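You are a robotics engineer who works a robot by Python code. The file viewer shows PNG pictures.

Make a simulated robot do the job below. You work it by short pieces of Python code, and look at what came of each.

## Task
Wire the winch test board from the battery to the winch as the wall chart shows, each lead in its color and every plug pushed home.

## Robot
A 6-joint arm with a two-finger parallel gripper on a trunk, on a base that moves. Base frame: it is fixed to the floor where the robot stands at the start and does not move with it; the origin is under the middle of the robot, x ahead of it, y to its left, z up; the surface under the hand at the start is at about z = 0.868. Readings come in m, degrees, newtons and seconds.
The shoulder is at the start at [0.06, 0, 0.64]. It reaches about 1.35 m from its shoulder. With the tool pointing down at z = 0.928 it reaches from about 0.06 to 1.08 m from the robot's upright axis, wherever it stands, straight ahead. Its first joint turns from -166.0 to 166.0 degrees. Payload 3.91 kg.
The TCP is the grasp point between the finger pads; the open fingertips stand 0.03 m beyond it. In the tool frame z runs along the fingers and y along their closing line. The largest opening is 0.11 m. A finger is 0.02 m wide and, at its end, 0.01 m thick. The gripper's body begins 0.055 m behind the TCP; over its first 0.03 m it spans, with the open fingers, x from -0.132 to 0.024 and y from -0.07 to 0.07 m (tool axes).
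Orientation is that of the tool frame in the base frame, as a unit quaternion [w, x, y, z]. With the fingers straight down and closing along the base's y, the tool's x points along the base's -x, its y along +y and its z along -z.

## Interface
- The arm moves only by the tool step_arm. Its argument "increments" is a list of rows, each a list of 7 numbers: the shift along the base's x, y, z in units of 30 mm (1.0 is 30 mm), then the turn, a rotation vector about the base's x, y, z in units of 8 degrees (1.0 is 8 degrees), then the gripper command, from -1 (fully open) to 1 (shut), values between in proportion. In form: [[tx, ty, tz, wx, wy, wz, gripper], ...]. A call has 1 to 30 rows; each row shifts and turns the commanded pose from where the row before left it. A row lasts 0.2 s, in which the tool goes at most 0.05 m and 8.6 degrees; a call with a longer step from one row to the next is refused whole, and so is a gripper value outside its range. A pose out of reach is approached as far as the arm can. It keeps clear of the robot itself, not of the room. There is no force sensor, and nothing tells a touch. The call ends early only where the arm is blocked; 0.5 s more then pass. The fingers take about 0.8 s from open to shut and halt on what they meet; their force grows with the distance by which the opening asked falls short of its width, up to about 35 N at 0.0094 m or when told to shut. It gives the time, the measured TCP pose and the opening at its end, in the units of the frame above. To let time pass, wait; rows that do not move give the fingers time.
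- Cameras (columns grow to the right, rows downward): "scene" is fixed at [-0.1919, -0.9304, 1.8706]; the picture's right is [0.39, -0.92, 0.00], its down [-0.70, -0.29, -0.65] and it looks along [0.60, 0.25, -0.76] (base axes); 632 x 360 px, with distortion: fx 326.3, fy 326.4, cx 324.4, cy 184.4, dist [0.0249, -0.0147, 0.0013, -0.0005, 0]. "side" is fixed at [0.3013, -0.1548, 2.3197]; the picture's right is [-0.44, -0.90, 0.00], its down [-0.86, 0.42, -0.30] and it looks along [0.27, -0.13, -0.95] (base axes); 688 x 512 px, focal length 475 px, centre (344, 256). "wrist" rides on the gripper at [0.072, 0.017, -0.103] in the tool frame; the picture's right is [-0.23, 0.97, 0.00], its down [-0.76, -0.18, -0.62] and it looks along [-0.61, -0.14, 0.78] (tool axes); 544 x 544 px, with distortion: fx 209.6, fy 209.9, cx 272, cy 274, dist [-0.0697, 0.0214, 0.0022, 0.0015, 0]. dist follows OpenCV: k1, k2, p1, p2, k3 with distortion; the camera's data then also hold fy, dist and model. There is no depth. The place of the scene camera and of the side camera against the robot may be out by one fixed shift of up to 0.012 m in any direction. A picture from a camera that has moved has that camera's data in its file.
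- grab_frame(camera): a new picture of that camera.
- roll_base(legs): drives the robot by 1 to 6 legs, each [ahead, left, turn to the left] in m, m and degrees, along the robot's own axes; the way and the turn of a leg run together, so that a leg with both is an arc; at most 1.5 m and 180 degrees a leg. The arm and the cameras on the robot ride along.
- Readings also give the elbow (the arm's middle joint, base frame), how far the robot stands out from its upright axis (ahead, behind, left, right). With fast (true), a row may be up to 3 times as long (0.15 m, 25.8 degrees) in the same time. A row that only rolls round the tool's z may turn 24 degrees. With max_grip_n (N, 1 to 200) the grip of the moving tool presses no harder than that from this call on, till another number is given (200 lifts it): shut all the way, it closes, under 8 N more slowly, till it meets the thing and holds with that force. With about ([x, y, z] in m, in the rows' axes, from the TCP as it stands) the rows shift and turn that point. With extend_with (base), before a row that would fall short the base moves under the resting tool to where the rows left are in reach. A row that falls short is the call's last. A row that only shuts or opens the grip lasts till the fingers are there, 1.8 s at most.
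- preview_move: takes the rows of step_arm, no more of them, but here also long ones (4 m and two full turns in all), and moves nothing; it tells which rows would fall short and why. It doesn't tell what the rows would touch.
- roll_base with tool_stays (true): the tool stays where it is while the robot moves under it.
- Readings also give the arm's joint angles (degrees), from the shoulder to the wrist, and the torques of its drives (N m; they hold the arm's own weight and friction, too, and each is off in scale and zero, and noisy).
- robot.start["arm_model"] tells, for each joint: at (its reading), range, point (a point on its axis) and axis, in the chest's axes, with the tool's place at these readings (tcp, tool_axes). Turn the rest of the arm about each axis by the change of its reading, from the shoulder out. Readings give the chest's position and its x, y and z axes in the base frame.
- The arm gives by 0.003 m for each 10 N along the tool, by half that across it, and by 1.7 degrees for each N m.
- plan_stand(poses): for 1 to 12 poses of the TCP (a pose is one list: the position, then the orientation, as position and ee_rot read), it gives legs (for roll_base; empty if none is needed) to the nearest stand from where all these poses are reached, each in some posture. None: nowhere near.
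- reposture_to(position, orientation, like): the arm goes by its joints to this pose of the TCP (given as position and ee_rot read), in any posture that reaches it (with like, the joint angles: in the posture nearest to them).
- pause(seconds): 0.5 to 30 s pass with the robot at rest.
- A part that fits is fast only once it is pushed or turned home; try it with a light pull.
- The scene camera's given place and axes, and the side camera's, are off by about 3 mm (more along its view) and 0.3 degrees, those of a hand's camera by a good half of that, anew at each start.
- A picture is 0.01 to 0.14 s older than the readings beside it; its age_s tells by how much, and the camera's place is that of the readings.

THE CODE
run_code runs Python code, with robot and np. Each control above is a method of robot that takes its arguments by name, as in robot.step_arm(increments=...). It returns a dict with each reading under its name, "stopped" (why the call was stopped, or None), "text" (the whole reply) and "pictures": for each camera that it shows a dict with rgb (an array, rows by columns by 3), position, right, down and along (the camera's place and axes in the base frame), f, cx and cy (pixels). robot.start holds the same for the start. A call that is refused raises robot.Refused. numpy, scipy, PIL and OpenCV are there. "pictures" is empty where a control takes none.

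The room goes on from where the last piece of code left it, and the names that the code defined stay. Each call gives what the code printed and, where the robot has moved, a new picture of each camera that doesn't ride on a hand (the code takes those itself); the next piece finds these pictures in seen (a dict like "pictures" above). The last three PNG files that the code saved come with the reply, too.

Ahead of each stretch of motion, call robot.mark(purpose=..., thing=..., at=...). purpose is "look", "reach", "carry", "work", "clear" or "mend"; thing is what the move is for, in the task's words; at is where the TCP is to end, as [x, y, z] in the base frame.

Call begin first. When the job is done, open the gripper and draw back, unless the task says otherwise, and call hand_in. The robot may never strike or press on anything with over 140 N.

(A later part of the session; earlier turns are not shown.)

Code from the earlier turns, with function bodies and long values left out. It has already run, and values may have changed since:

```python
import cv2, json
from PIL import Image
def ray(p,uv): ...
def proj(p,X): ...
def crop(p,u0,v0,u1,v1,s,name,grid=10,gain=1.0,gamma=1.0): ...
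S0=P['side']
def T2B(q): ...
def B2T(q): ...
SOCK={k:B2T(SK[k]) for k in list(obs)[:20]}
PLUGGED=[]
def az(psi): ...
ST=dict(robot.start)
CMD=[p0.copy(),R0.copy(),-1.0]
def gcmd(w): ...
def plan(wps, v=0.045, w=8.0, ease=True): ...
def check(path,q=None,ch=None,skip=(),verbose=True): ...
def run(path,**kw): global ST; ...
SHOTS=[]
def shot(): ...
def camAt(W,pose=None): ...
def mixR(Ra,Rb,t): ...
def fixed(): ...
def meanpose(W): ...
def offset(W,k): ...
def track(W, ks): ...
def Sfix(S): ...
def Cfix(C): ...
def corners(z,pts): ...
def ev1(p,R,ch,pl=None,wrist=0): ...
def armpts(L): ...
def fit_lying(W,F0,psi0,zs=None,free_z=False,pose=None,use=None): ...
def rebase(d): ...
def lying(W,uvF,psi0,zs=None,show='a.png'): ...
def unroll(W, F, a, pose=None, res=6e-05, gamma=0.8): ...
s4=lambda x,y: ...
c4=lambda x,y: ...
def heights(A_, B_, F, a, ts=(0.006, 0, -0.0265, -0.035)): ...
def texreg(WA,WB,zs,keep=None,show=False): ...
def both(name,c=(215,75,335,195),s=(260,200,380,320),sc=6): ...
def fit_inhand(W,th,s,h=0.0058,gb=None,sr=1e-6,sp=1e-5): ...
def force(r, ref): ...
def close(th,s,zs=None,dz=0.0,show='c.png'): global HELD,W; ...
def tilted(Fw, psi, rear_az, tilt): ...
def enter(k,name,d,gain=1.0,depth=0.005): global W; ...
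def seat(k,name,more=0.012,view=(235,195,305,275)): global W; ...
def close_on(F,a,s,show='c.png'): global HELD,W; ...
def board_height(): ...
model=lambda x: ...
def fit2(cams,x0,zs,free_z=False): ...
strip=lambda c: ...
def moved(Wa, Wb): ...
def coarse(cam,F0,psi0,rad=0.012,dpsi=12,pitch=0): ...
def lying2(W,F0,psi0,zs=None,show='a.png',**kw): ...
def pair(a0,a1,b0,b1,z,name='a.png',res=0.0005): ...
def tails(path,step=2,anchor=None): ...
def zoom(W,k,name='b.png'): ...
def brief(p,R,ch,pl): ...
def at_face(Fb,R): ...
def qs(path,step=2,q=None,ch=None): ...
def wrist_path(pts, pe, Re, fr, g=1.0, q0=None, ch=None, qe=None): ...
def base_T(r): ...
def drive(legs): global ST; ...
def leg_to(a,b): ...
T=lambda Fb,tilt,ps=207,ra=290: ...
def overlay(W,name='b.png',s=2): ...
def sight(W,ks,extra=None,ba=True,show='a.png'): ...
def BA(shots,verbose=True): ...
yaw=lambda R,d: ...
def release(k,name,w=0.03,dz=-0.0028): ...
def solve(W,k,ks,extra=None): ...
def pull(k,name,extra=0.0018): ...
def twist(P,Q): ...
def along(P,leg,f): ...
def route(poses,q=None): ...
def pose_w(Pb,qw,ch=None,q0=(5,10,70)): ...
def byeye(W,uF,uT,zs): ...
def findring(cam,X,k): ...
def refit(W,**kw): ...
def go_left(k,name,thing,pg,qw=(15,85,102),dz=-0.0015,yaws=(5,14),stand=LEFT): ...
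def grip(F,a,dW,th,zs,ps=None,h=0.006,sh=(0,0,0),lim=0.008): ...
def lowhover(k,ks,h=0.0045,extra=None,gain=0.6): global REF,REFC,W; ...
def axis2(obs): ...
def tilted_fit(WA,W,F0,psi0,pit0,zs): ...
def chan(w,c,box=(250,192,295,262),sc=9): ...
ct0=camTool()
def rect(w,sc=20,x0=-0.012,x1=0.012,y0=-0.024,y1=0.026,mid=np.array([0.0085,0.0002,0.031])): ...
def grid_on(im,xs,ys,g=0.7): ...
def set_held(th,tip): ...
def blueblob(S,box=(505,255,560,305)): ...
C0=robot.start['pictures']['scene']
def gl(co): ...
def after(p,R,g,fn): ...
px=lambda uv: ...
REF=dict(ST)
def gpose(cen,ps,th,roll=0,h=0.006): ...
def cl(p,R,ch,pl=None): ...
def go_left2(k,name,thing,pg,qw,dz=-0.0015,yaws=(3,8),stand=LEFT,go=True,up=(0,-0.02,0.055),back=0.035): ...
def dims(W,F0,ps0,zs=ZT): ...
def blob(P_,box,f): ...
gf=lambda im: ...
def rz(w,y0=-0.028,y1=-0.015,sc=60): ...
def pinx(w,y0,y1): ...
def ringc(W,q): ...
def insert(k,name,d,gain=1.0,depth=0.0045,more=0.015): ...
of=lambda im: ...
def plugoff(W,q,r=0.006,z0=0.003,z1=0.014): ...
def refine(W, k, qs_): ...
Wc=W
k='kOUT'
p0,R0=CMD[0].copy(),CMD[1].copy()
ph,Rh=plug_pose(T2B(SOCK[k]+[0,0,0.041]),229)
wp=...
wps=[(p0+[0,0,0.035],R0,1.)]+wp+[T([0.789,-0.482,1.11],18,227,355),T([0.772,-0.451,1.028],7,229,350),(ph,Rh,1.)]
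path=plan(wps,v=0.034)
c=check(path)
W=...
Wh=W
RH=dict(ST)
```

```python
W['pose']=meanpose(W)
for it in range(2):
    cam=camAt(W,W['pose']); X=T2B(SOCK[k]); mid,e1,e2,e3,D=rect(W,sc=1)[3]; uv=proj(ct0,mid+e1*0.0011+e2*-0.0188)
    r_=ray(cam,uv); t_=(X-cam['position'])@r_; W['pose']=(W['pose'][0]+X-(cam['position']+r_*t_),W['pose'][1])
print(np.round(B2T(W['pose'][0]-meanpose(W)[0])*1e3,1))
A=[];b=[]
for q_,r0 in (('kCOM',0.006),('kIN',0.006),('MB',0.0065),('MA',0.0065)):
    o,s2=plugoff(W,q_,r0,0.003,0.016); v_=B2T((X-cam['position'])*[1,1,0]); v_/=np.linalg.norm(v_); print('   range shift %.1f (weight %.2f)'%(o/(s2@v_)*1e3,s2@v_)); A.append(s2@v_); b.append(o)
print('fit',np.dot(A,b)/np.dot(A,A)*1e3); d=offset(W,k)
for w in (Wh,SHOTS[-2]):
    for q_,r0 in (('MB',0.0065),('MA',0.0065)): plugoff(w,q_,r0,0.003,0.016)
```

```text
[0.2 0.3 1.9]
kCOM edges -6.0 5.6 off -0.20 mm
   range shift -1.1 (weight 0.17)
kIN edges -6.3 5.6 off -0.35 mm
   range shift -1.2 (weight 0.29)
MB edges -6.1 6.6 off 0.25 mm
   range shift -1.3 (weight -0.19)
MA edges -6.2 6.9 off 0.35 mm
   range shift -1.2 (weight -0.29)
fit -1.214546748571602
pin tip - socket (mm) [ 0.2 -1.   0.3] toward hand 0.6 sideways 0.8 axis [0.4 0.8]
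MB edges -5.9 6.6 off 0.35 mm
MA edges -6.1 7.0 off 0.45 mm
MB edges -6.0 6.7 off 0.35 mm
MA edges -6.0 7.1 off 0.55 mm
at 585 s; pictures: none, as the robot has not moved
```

```python
s_=az(139)*0.0011+az(229)*0.0007
robot.mark(purpose='mend',thing='orange plug in contactor OUT',at=[float(v) for v in CMD[0]+s_])
p_,R_=CMD[0].copy(),CMD[1]
run([(p_+[0,0,0.0045]+s_*0.3,R_,1.),(p_+[0,0,0.005]+s_,R_,1.),(p_+[0,0,0.0025]+s_,R_,1.),(p_+s_,R_,1.)]); print(force(ST,REF))
W=shot(); refit(W); Image.fromarray(np.vstack([rz(W,-0.023,-0.010,50),rz(SHOTS[-2],-0.023,-0.015,50)])).save('a.png')
```

```text
t=585.8 TCP(bench) [ 0.7532 -0.465   0.9673] err mm [0.9 3.9 4.1] deg [ 0.2 -0.5  0.1] open 0.0107 q [  8.7   3.4 108.5 -70.7  30.6  85.4] stopped None
[12.9  6.1]
in hand: ahead 18.8 side 0.6 range 0.0 pitch -0.0 rms 0.29
at 586 s; pictures: scene, side, a.png
```

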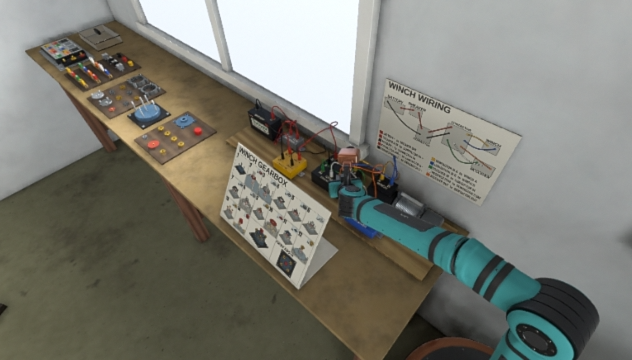

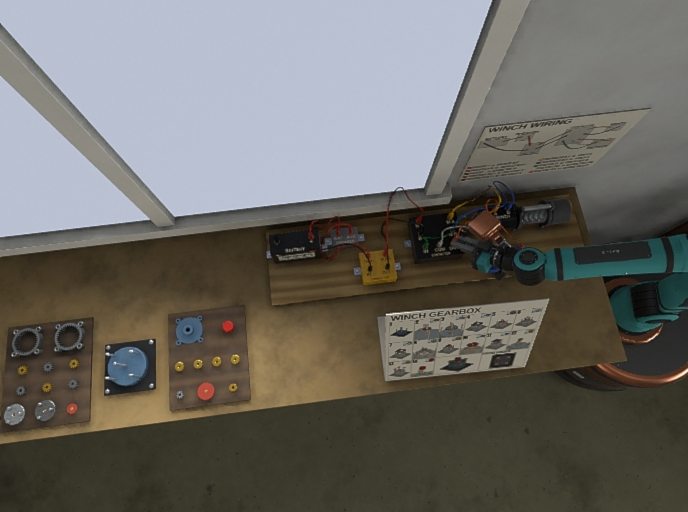

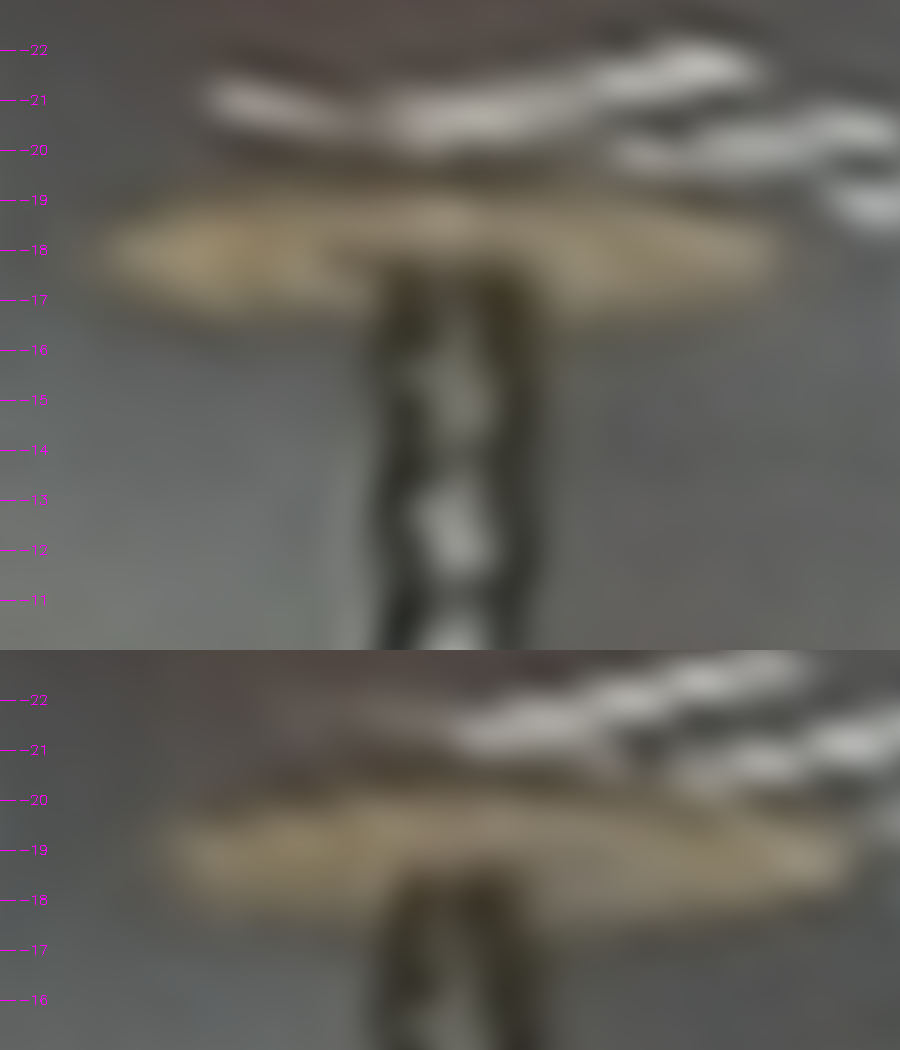

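```python
W=shot(); Image.fromarray(rz(W,-0.023,-0.010,50)).save('a.png')
def rangefit(W,x,y):
    W['pose']=meanpose(W)
    for it in range(2):
        cam=camAt(W,W['pose']); X=T2B(SOCK[k]); uv=proj(ct0,mid+e1*x+e2*y)
        r_=ray(cam,uv); t_=(X-cam['position'])@r_; W['pose']=(W['pose'][0]+X-(cam['position']+r_*t_),W['pose'][1])
    A=[];b=[]; v_=B2T((X-cam['position'])*[1,1,0]); v_/=np.linalg.norm(v_)
    for q_,r0 in (('kCOM',0.006),('kIN',0.006),('MB',0.0065),('MA',0.0065)):
        o,s2=plugoff(W,q_,r0,0.003,0.016); A.append(s2@v_); b.append(o)
    sh=np.dot(A,b)/np.dot(A,A); W['pose']=(W['pose'][0]-T2B(v_)*sh,W['pose'][1]); print('range shift %.1f'%(sh*1e3)); return offset(W,k)
d=rangefit(W,-0.00025,-0.0179)
```

```text
kCOM edges -6.3 5.6 off -0.35 mm
kIN edges -6.3 5.5 off -0.40 mm
MB edges -6.3 6.5 off 0.10 mm
MA edges -6.2 6.8 off 0.30 mm
range shift -1.2
pin tip - socket (mm) [-0.7  0.1 -0.5] toward hand 0.4 sideways -0.6 axis [0.2 0.4]
at 586 s; pictures: a.png
```

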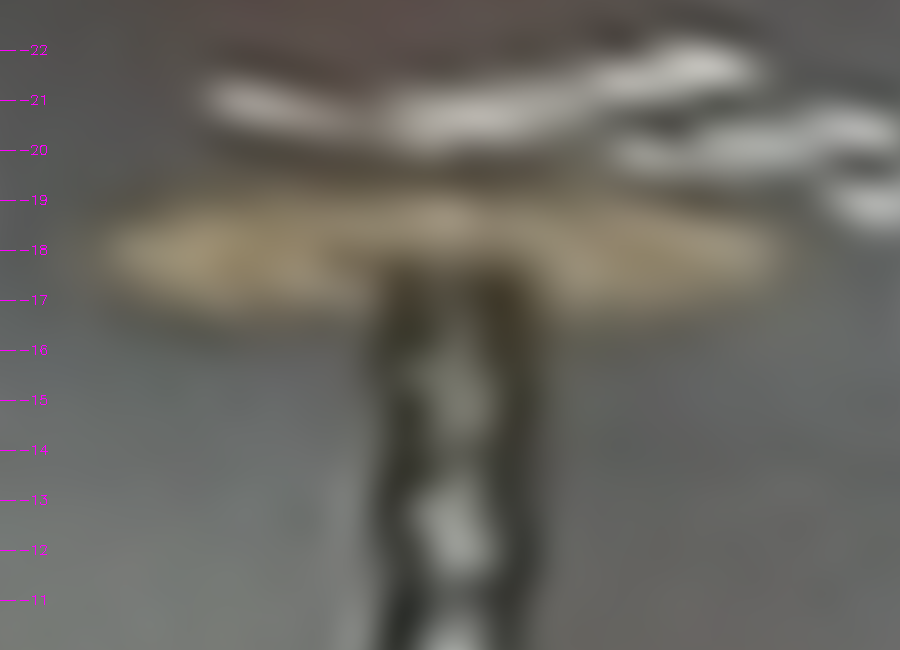

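```python
robot.mark(purpose='work',thing='press home orange plug in contactor OUT',at=[float(v) for v in CMD[0]-[0,0,0.0095]])
p_,R_=CMD[0].copy(),CMD[1]; s_=az(319)*0.0005
run([(p_+s_-[0,0,0.0012],R_,1.),(p_+s_-[0,0,0.0028],R_,1.)]); print(force(ST,REF))
W=shot(); refit(W); Image.fromarray(rz(W,-0.023,-0.004,45)).save('a.png')
```

```text
t=586.5 TCP(bench) [ 0.7544 -0.4662  0.9626] err mm [1.7 3.1 2.2] deg [-0.19 -0.45 -0.06] open 0.0107 q [  8.7   3.6 108.7 -70.6  30.7  85.5] stopped None
[6.8 1.6]
in hand: ahead 18.3 side 0.3 range 0.0 pitch -0.0 rms 0.28
at 587 s; pictures: scene, side, a.png
```

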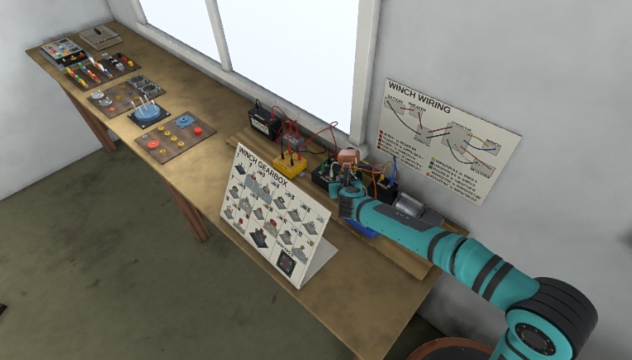

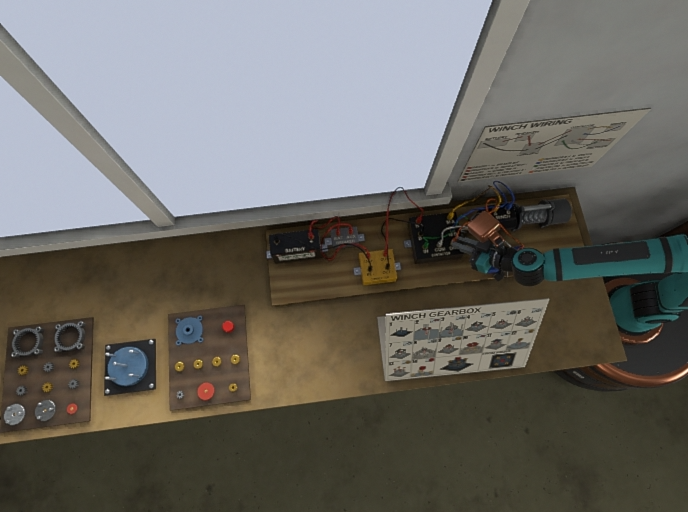

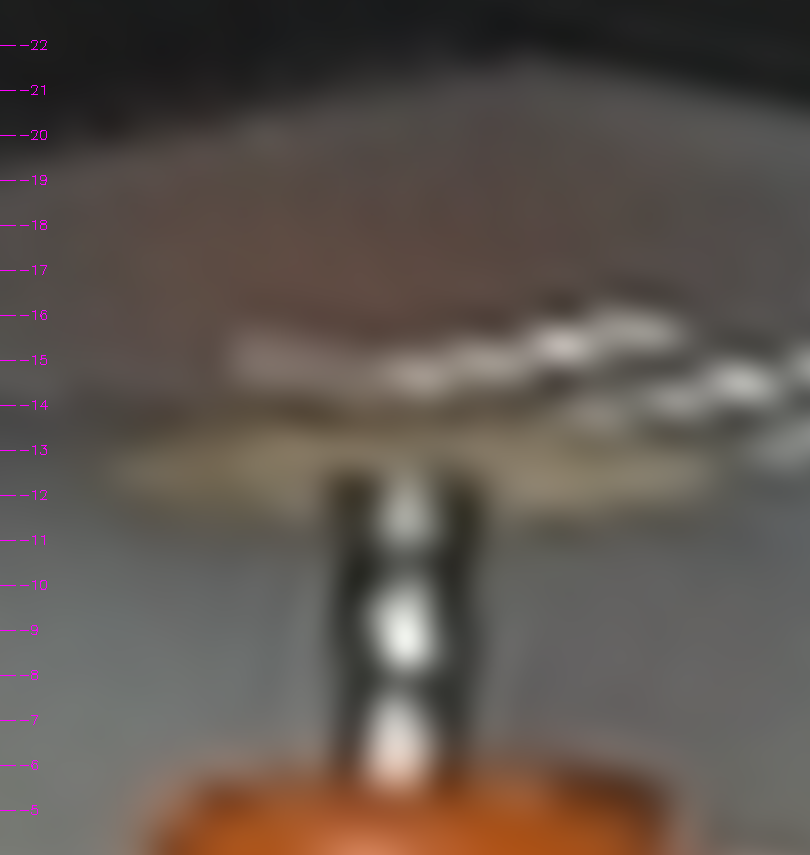

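```python
ok=seat(k,'orange plug in contactor OUT',more=0.012); print(ok)
Image.fromarray(np.hstack([grid_on(*rect(w,y0=-0.020,y1=0.026,sc=16)[:3]) for w in SHOTS[-3:]])).save('a.png')
```

```text
t=587.6 TCP(bench) [ 0.754  -0.4649  0.9554] err mm [1.4 4.3 7. ] deg [ 0.39 -0.87 -0.05] open 0.0107 q [  8.6   3.8 109.6 -74.1  30.3  89.2] stopped None
press force [26.9 11.3] hand sank 7.2 mm
in hand: ahead 18.6 side 0.0 range 0.0 pitch -0.0 rms 0.31
t=588.3 TCP(bench) [ 0.754  -0.4654  0.9549] err mm [ 1.4  3.8 -1.5] deg [-0.53 -0.3  -0.19] open 0.0107 q [  8.6   3.7 109.1 -71.1  30.6  86.2] stopped None
pull force [-2.1 -3.8] hand rose -0.5 mm
t=588.9 TCP(bench) [ 0.7541 -0.4654  0.9549] err mm [ 1.4  3.8 -3. ] deg [-0.61 -0.12 -0.01] open 0.0107 q [  8.7   3.7 109.1 -70.8  30.6  85.8] stopped None
pull force [-6.3 -5.5]
True
at 589 s; pictures: scene, side, b.png, a.png
```

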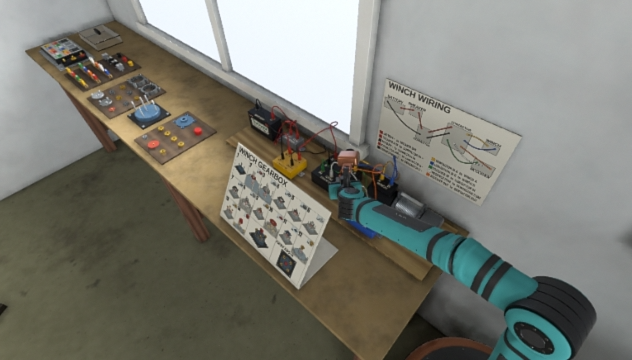

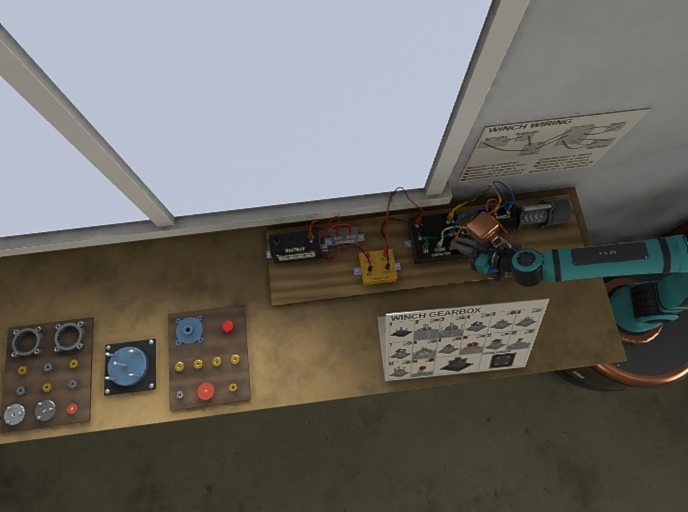

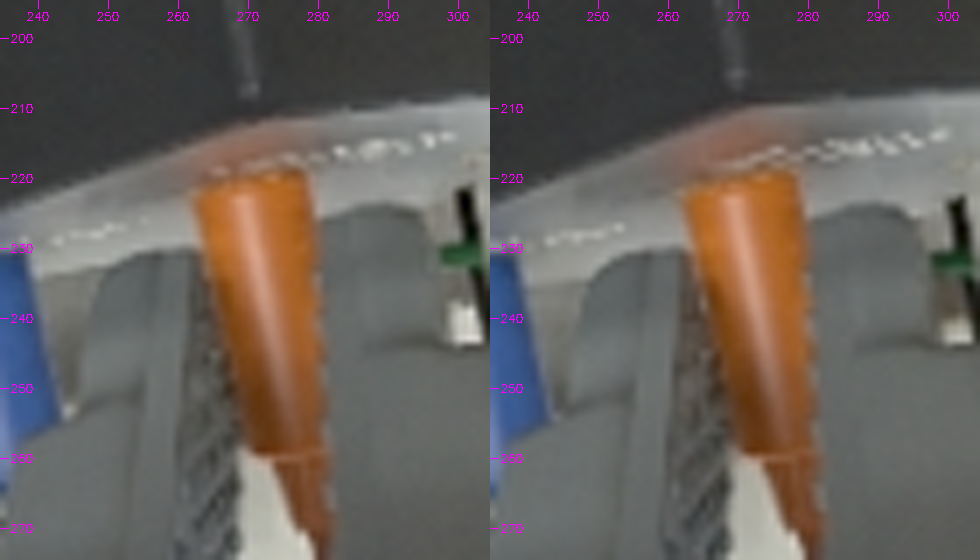

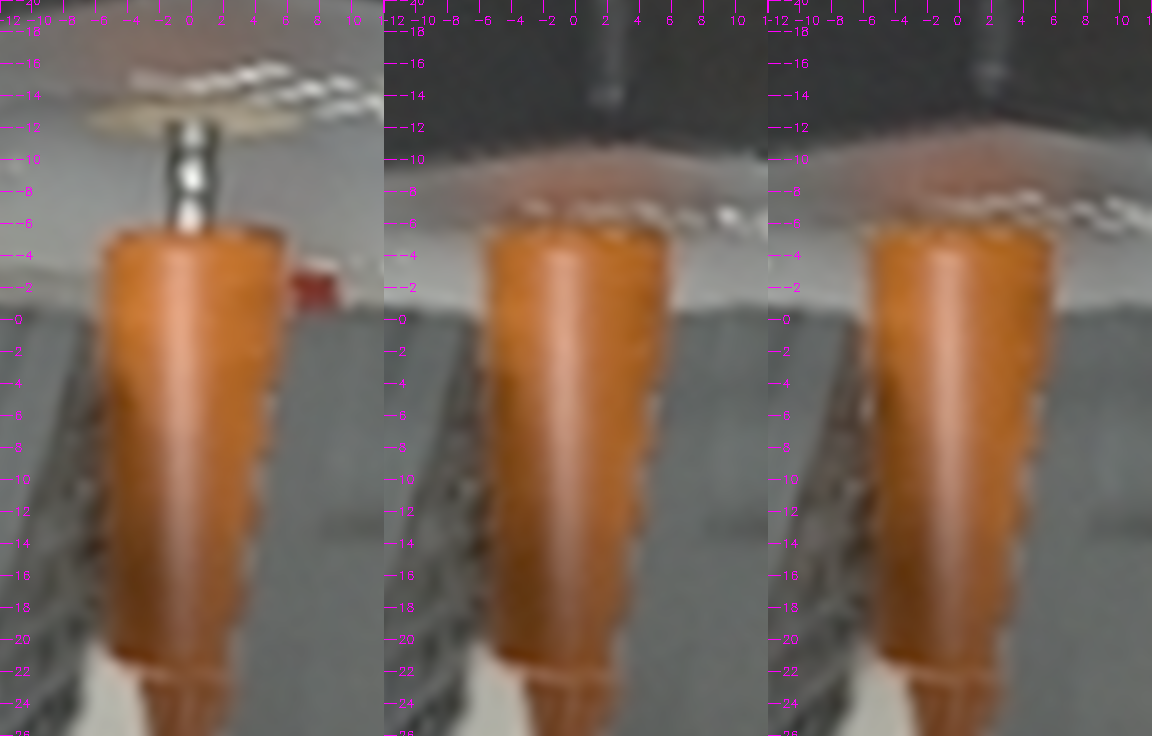

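```python
S,C=fixed(); Image.fromarray(np.hstack([crop(C,310,130,410,240,7,None,gamma=0.7),crop(S,430,175,540,285,7,None,gamma=0.7)])).save('a.png'); crop(W,0,100,544,544,2,'b.png',grid=50,gamma=0.75);
```

```text
at 589 s; pictures: a.png, b.png
```

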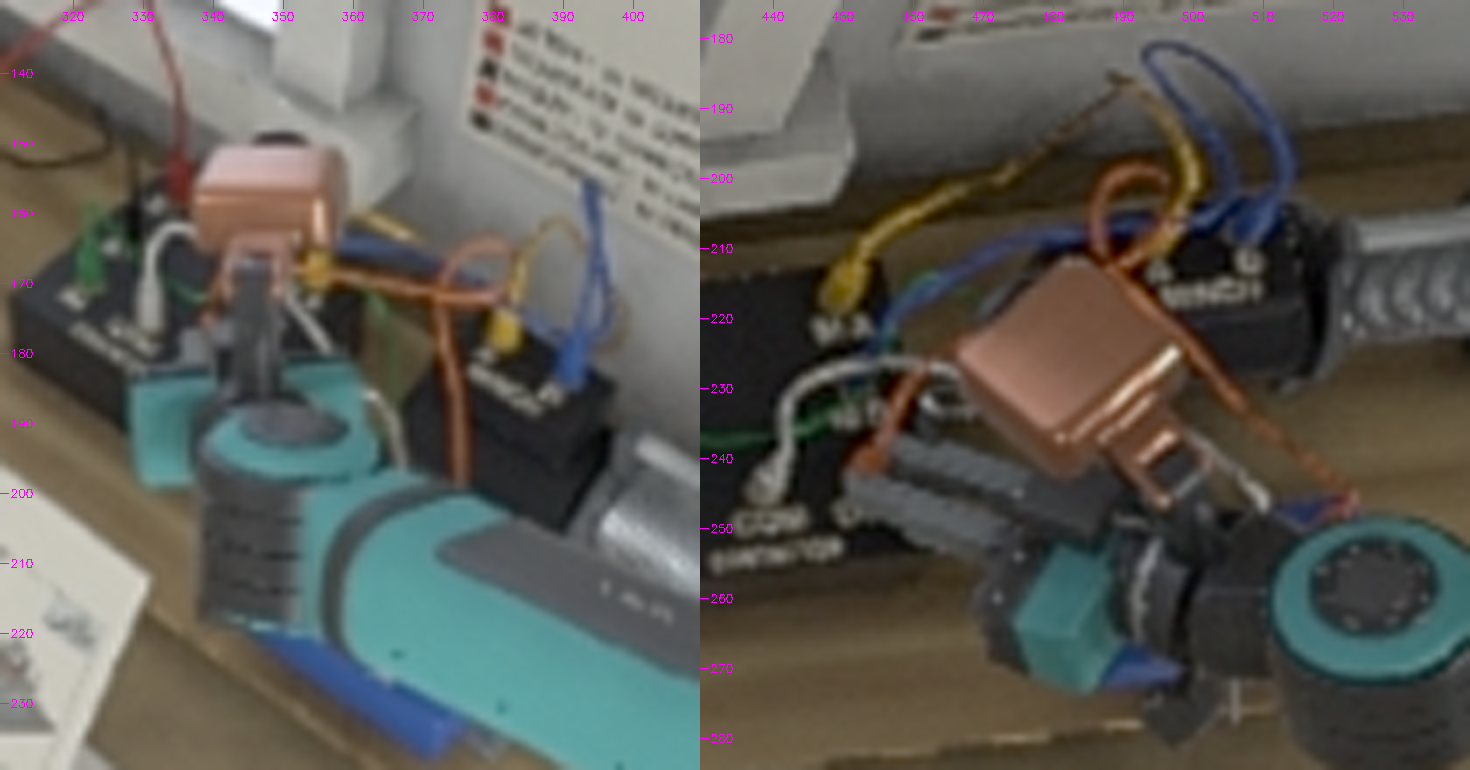

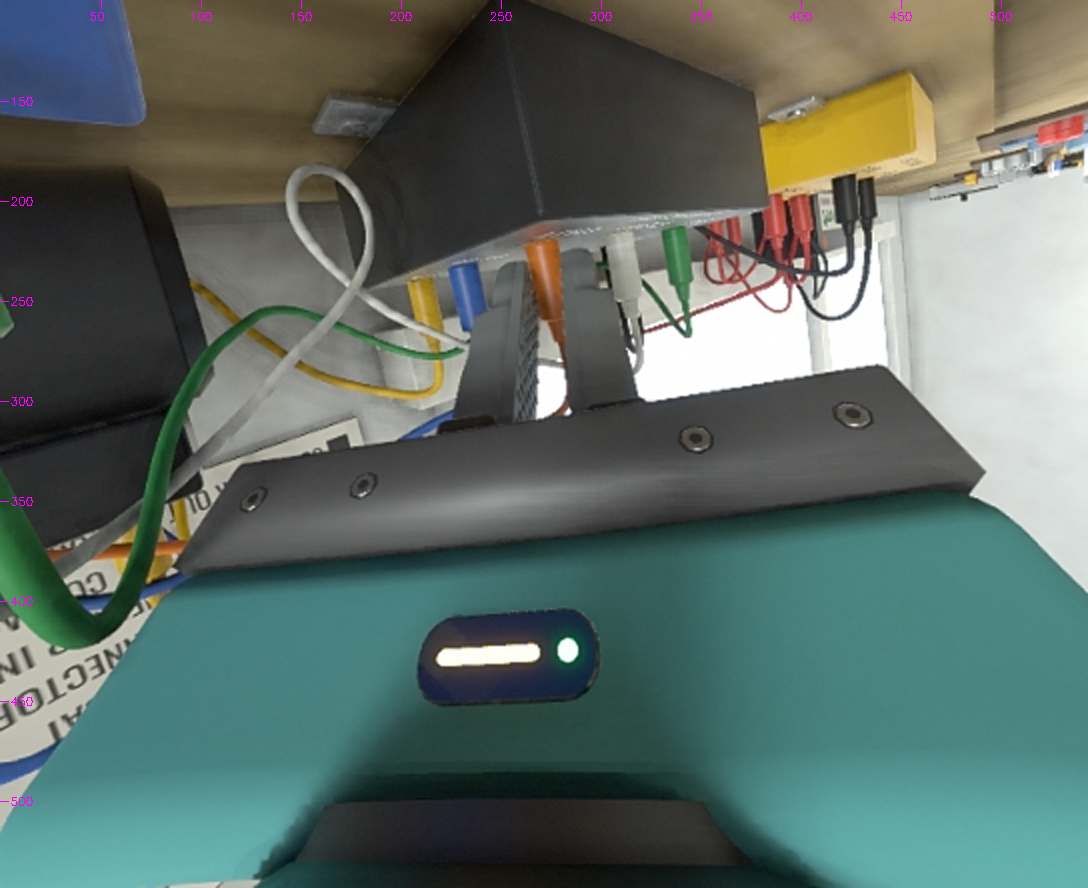

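```python
g=gcmd(0.028); dz=-0.004; p0,R0=CMD[0]+[0,0,dz],CMD[1].copy()
p1=p0-R0[:,2]*0.022+[0,0,0.008]; p2=p0-R0[:,2]*0.032+T2B([0.003,-0.006,0.06]); R2=yaw(R0,2)
pt,Rt,qt=pose_w([0.66,-0.62,1.24],[-40,48,62]); pm=T2B([0.71,-0.545,1.135])
wps=[(p1,R0,g),(p2,R2,g),(pm,mixR(R2,Rt,0.45),gcmd(0.05)),(pt,Rt,-1.0)]
path=plan(wps); c=check(path); qs(path,1)
if c['hand']>0.015 and c['arm']>0.03 and c['self']>0.008:
    release(k,'orange plug in contactor OUT',w=0.027,dz=dz)
    robot.mark(purpose='clear',thing='wired test board',at=[float(v) for v in pt])
    path=plan(wps); run(path[:2]); WA=shot(); run(path[2:]); W=shot()
    crop(WA,160,110,440,250,5,'a.png',gamma=0.7); Image.fromarray(cv2.resize(W['rgb'][::-1,::-1].copy(),None,fx=2,fy=2,interpolation=cv2.INTER_CUBIC)).save('b.png')
    S,C=fixed(); Image.fromarray(np.vstack([crop(S,260,170,560,295,5,None,gamma=0.7),crop(C,235,90,423,250,8,None,gamma=0.7)[:, :1500]])).save('c.png')
```

```text
n=9 hand 21 body/plug rIN@0 arm 35 wrist/card@2 self 50 jm 37 dq 9 min|j6| 32 q [  2. -15.  97. -40.  48.  62.]
0 True [ 0.74  -0.483  0.972] [  8.   2. 110. -70.  32.  85.] self 50 hand 21 body/plug rIN arm 55 wrist/card
1 True [ 0.738 -0.493  1.013] [  8.  -1. 108. -63.  32.  77.] self 52 hand 59 body/plug rIN arm 41 wrist/card
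2 True [ 0.734 -0.505  1.054] [  8.  -3. 106. -57.  33.  70.] self 52 hand 85 body/card arm 35 wrist/card
3 True [ 0.724 -0.522  1.092] [  7.  -5. 104. -52.  35.  67.] self 53 hand 69 body/card arm 54 wrist/card
4 True [ 0.712 -0.541  1.128] [  6.  -7. 103. -48.  38.  64.] self 53 hand 63 cam/card arm 82 wrist/card
5 True [ 0.7   -0.562  1.163] [  6.  -9. 101. -44.  40.  62.] self 52 hand 63 cam/card arm 111 wrist/card
6 True [ 0.685 -0.584  1.196] [  4. -12.  99. -42.  43.  62.] self 52 hand 83 cam/card arm 137 wrist/card
7 True [ 0.668 -0.609  1.227] [  3. -14.  98. -40.  47.  62.] self 51 hand 113 cam/card arm 167 wrist/card
8 True [ 0.66 -0.62  1.24] [  2. -15.  97. -40.  48.  62.] self 51 hand 128 cam/card arm 181 wrist/card
t=589.6 TCP(bench) [ 0.7548 -0.4659  0.9542] err mm [2.1 3.3 0.3] deg [-0.01 -0.4   0.32] open 0.0269 q [  8.8   3.7 109.5 -72.5  29.8  87.5] stopped None
t=590.8 TCP(bench) [ 0.7384 -0.4856  1.0108] err mm [ 0.2  6.6 -0.2] deg [-0.02 -0.32  0.08] open 0.0275 q [  7.8  -0.1 107.5 -63.3  32.1  76.9] stopped None
t=592.7 TCP(bench) [ 0.6625 -0.6144  1.2388] err mm [ 2.5  5.6 -1.2] deg [-0.18 -0.21  0.27] open 0.1099 q [  2.1 -14.1  97.1 -39.7  47.4  61.3] stopped None
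at 593 s; pictures: scene, side, a.png, b.png, c.png
```

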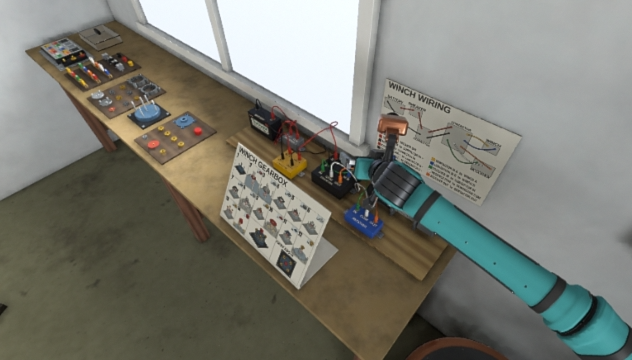

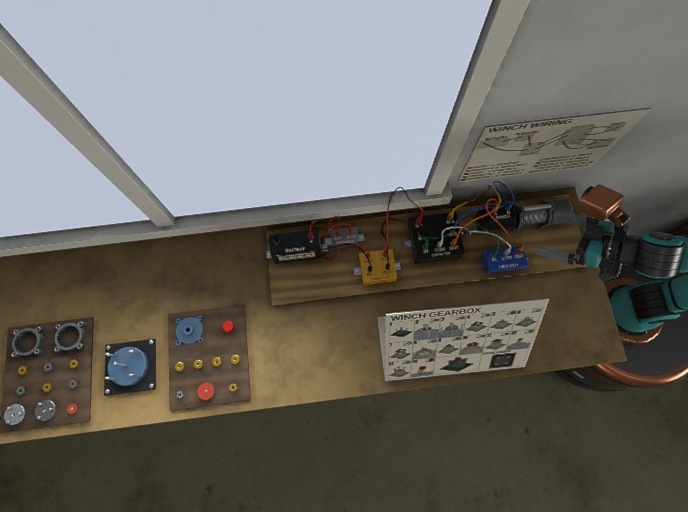

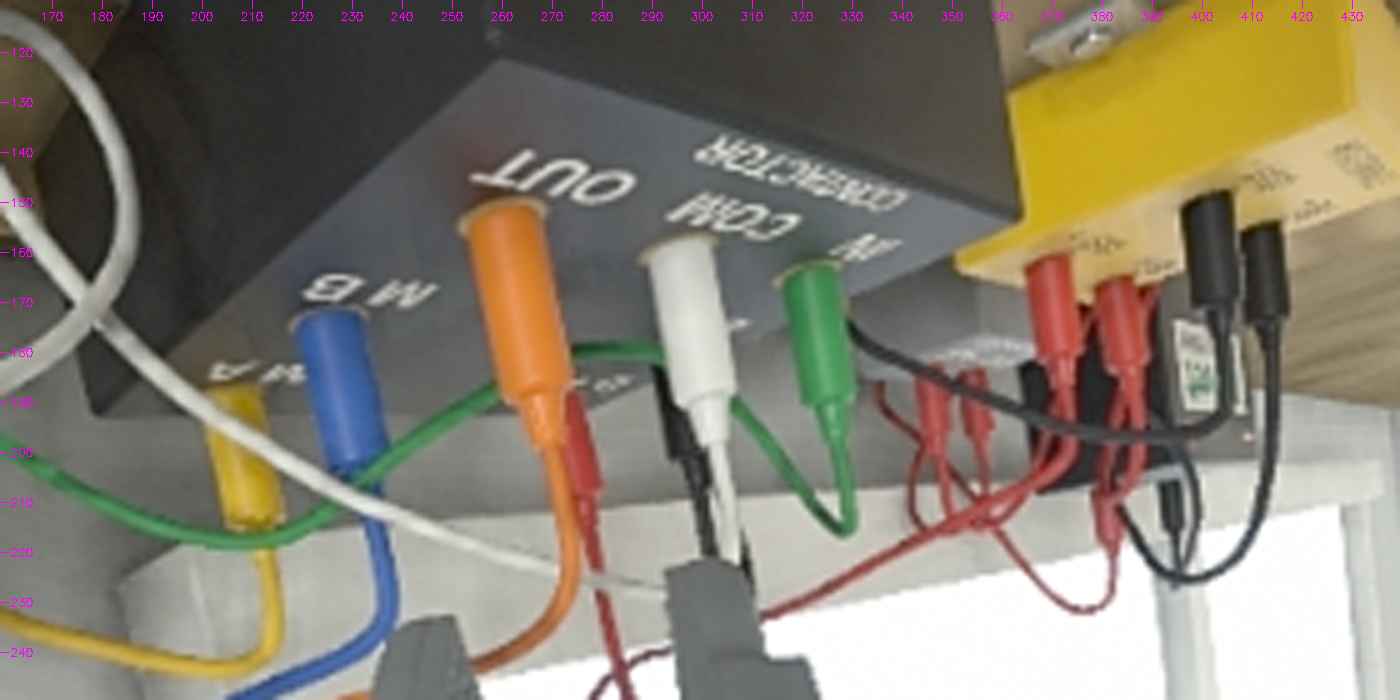

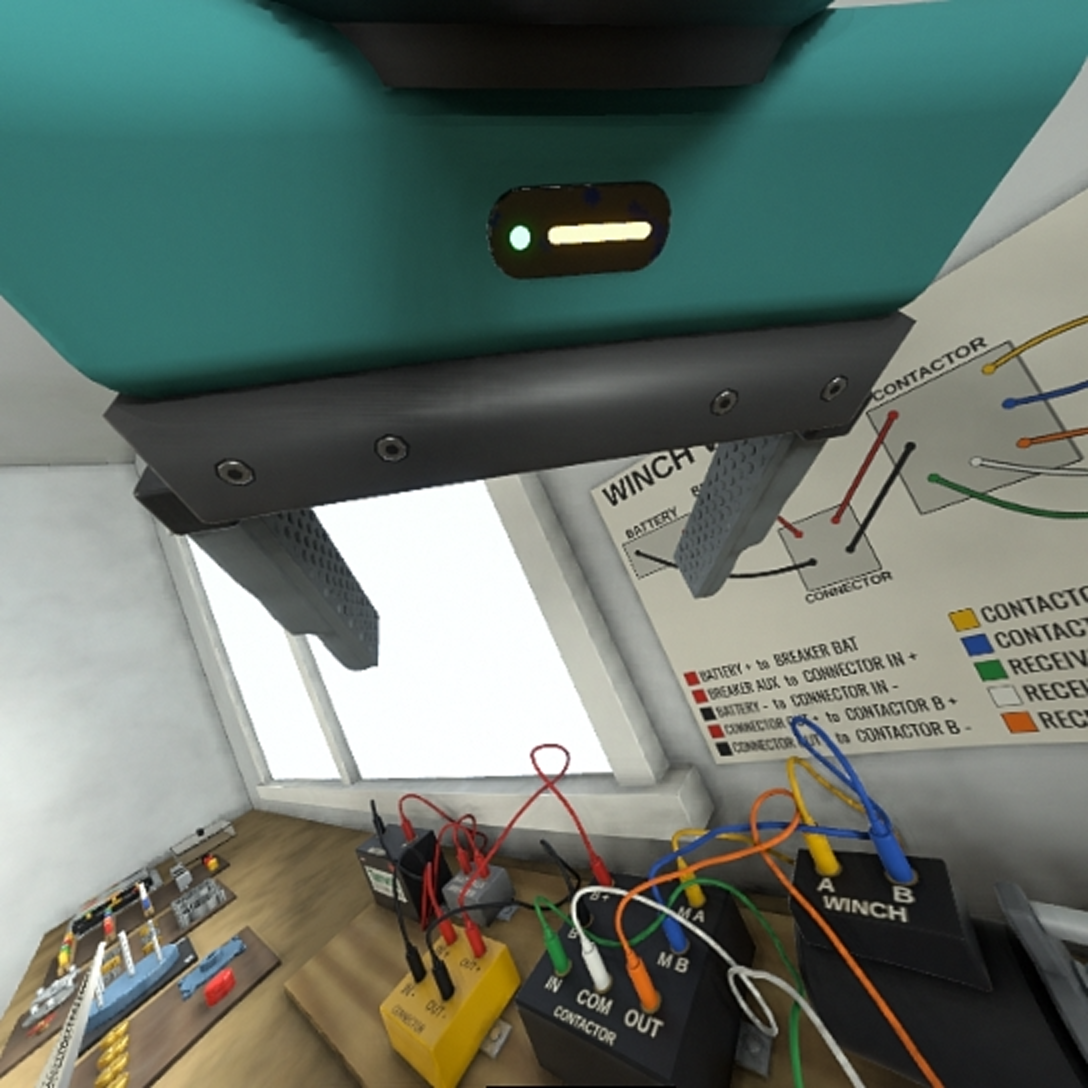

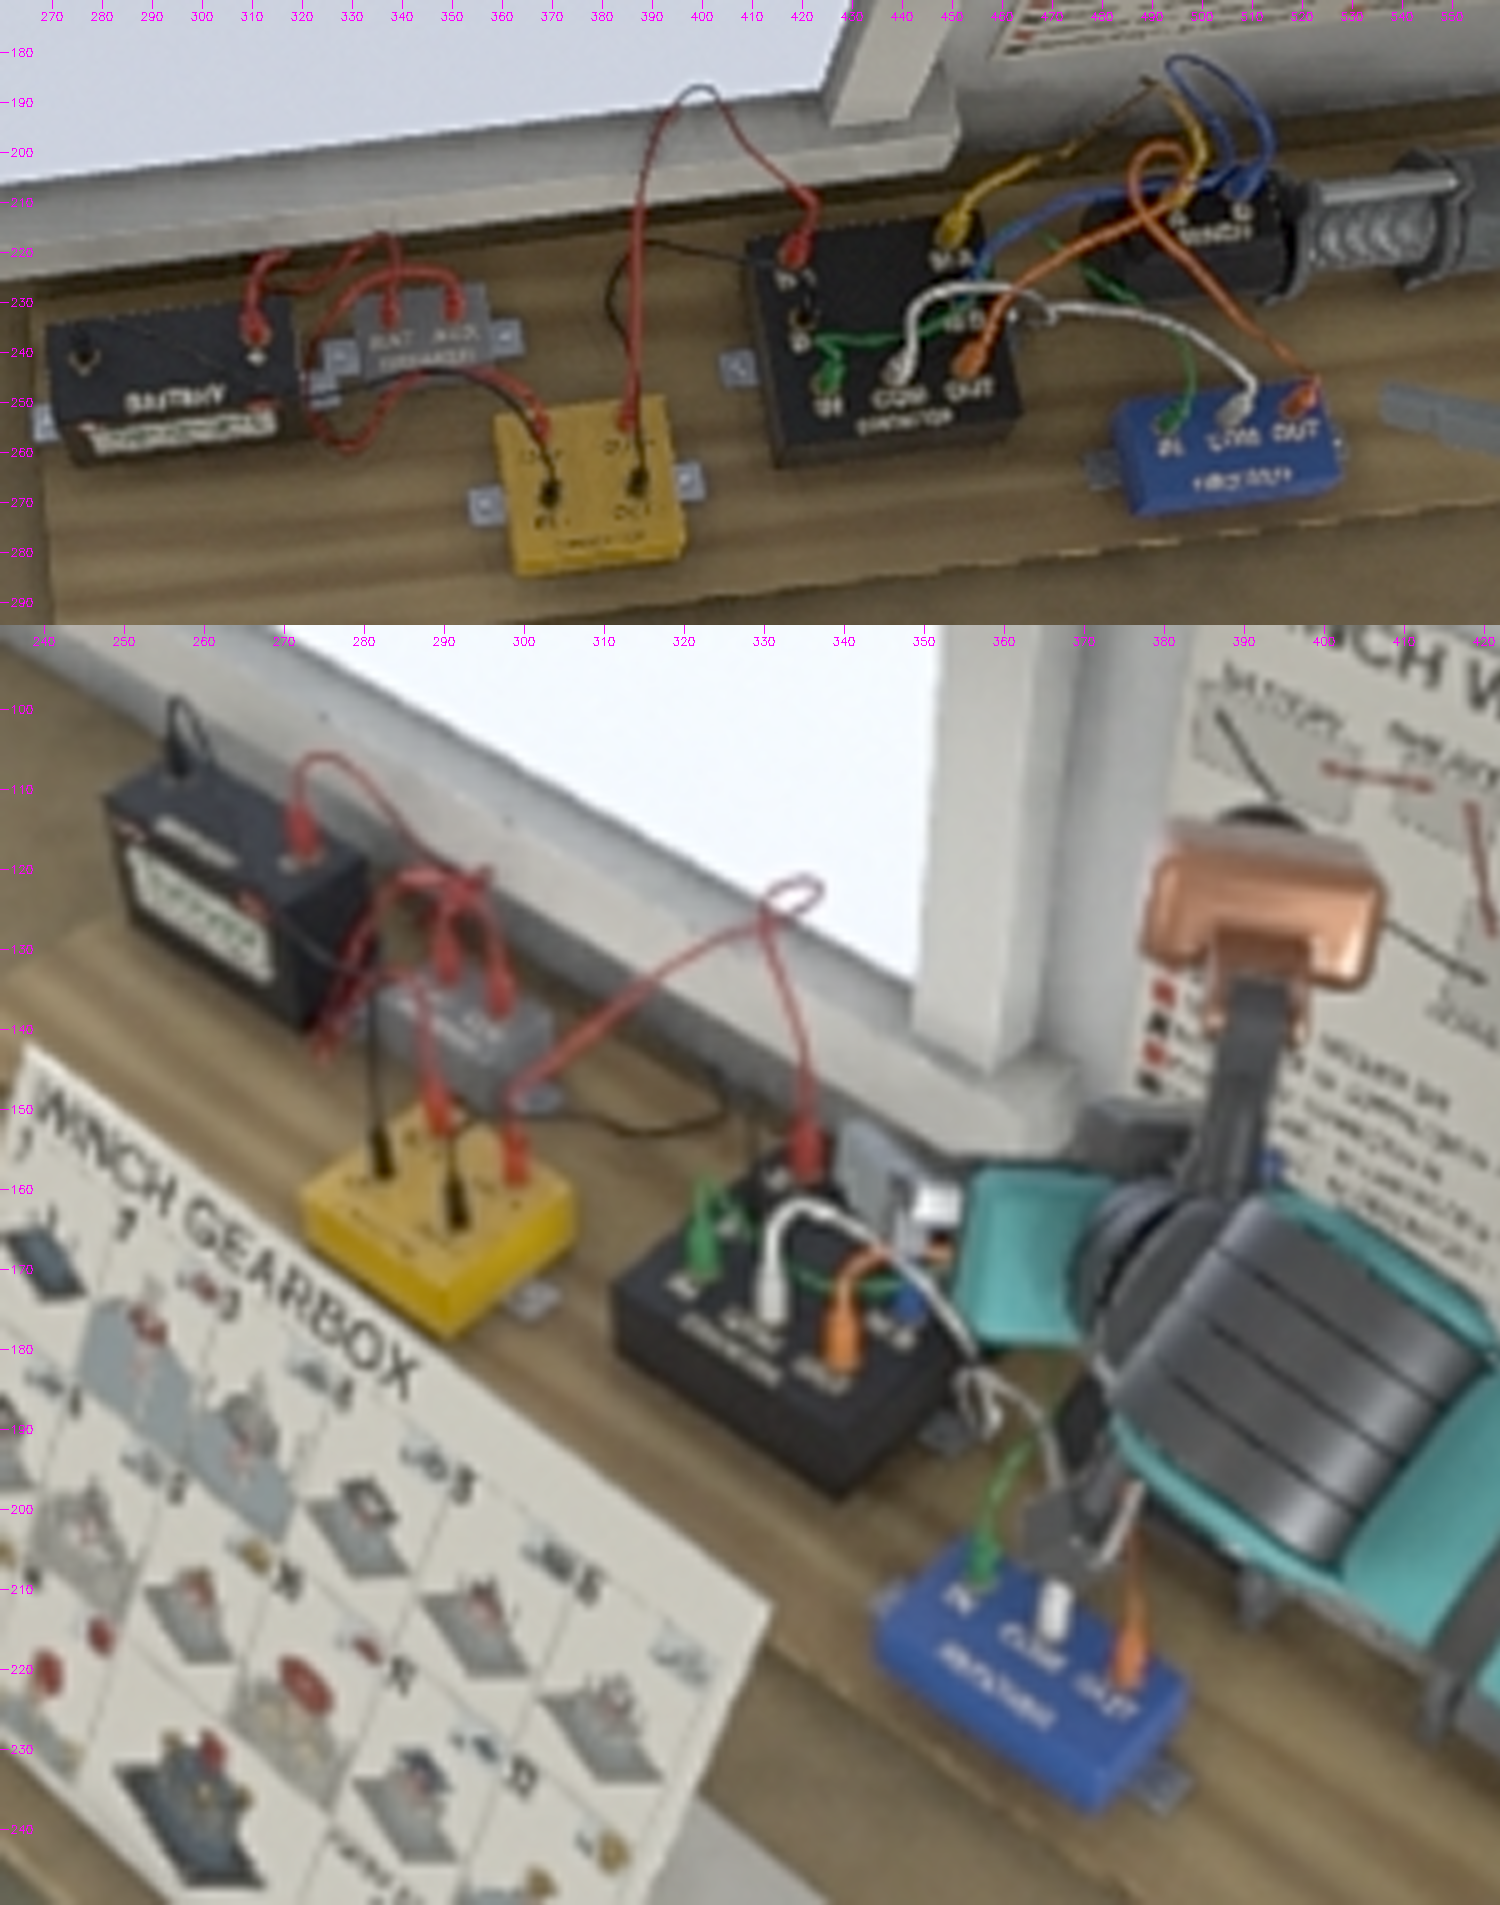

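```python
robot.pause(seconds=2); S,C=fixed(); W=shot()
def diff(a,b):
    a=cv2.GaussianBlur(a.astype(np.float32),(0,0),1); b=cv2.GaussianBlur(b.astype(np.float32),(0,0),1); b*=np.median(a,(0,1))/np.median(b,(0,1))
    return np.clip(np.abs(a-b)*3,0,255).astype(np.uint8)
Image.fromarray(np.vstack([np.hstack([S0['rgb'][130:460],diff(S0['rgb'],S['rgb'])[130:460]]),np.pad(np.hstack([C0['rgb'],diff(C0['rgb'],C['rgb'])]),((0,0),(0,112),(0,0)))])).save('a.png')
im=W['rgb'][::-1,::-1][360:544,170:490]; Image.fromarray(cv2.resize(((im/255.)**0.75*255).astype(np.uint8),None,fx=5,fy=5,interpolation=cv2.INTER_CUBIC)).save('b.png')
print(len(PLUGGED),sorted(PLUGGED),ST['opening'])
```

```text
20 ['B+', 'B-', 'MA', 'MB', 'bAUX', 'bBAT', 'bat+', 'bat-', 'cIN+', 'cIN-', 'cOUT+', 'cOUT-', 'kCOM', 'kIN', 'kOUT', 'rCOM', 'rIN', 'rOUT', 'wA', 'wB'] 0.1099
at 595 s; pictures: scene, side, a.png, b.png
```

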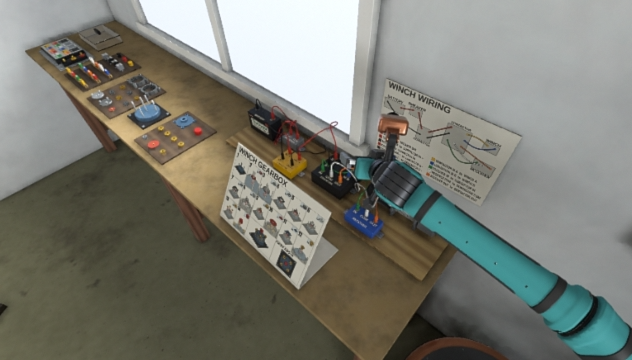

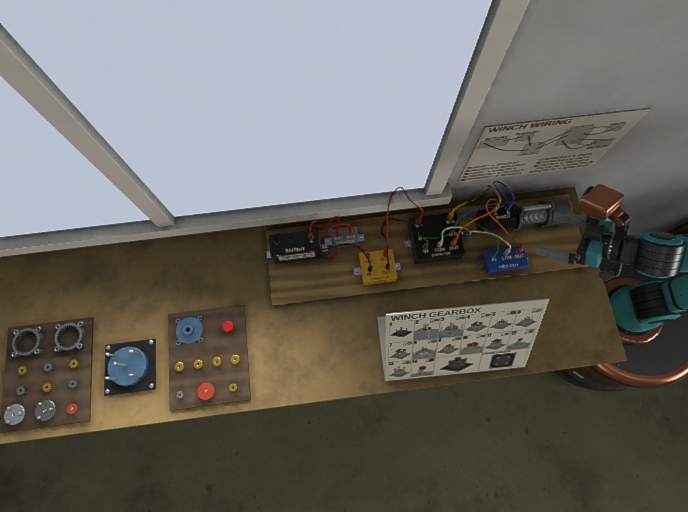

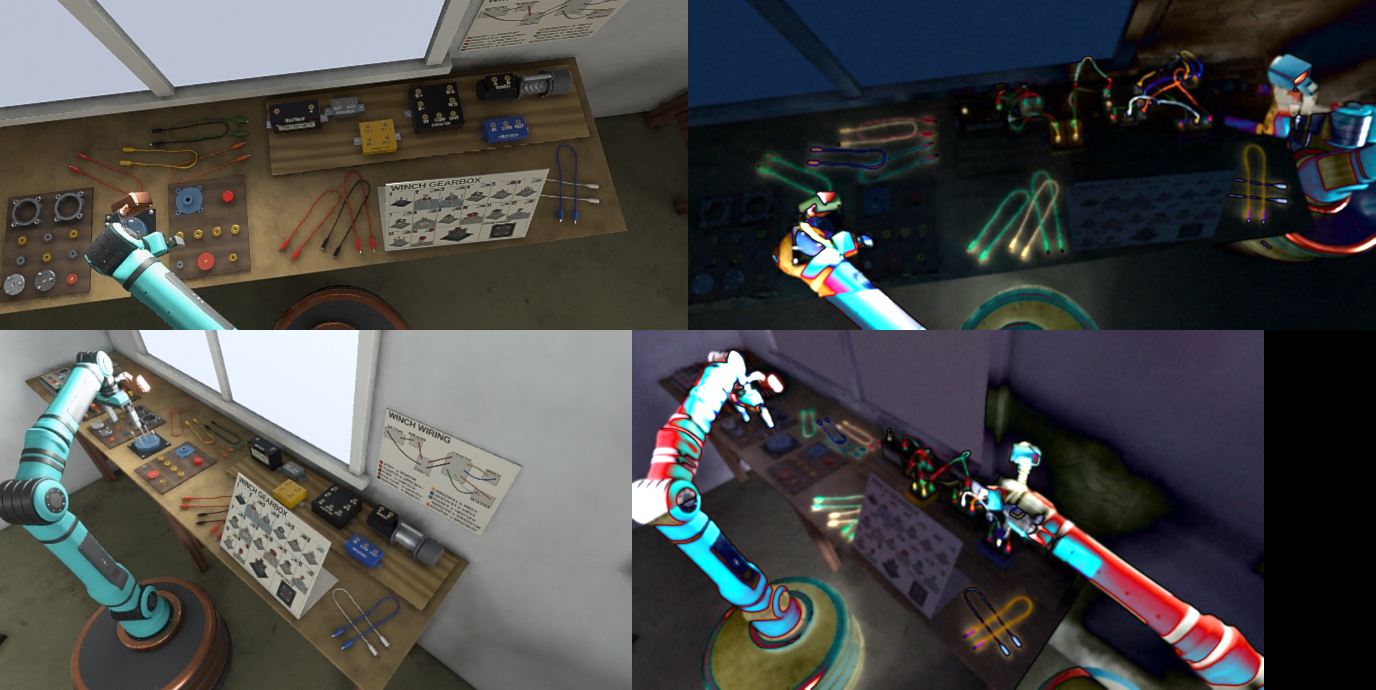

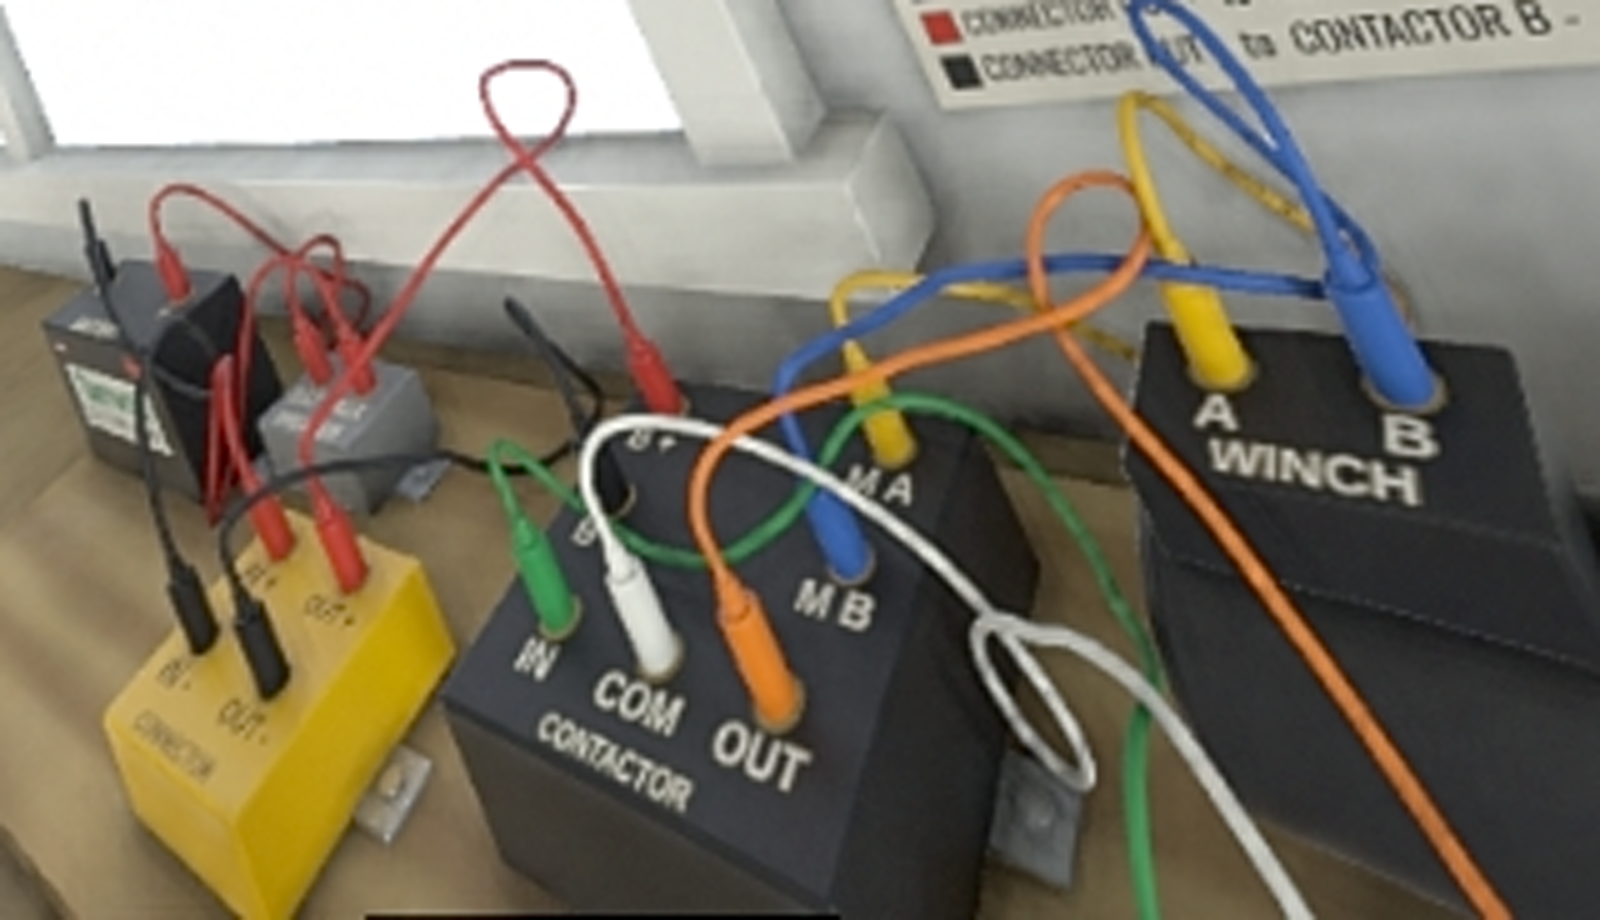

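Request:
hand_in()

```text
Handed in.
```

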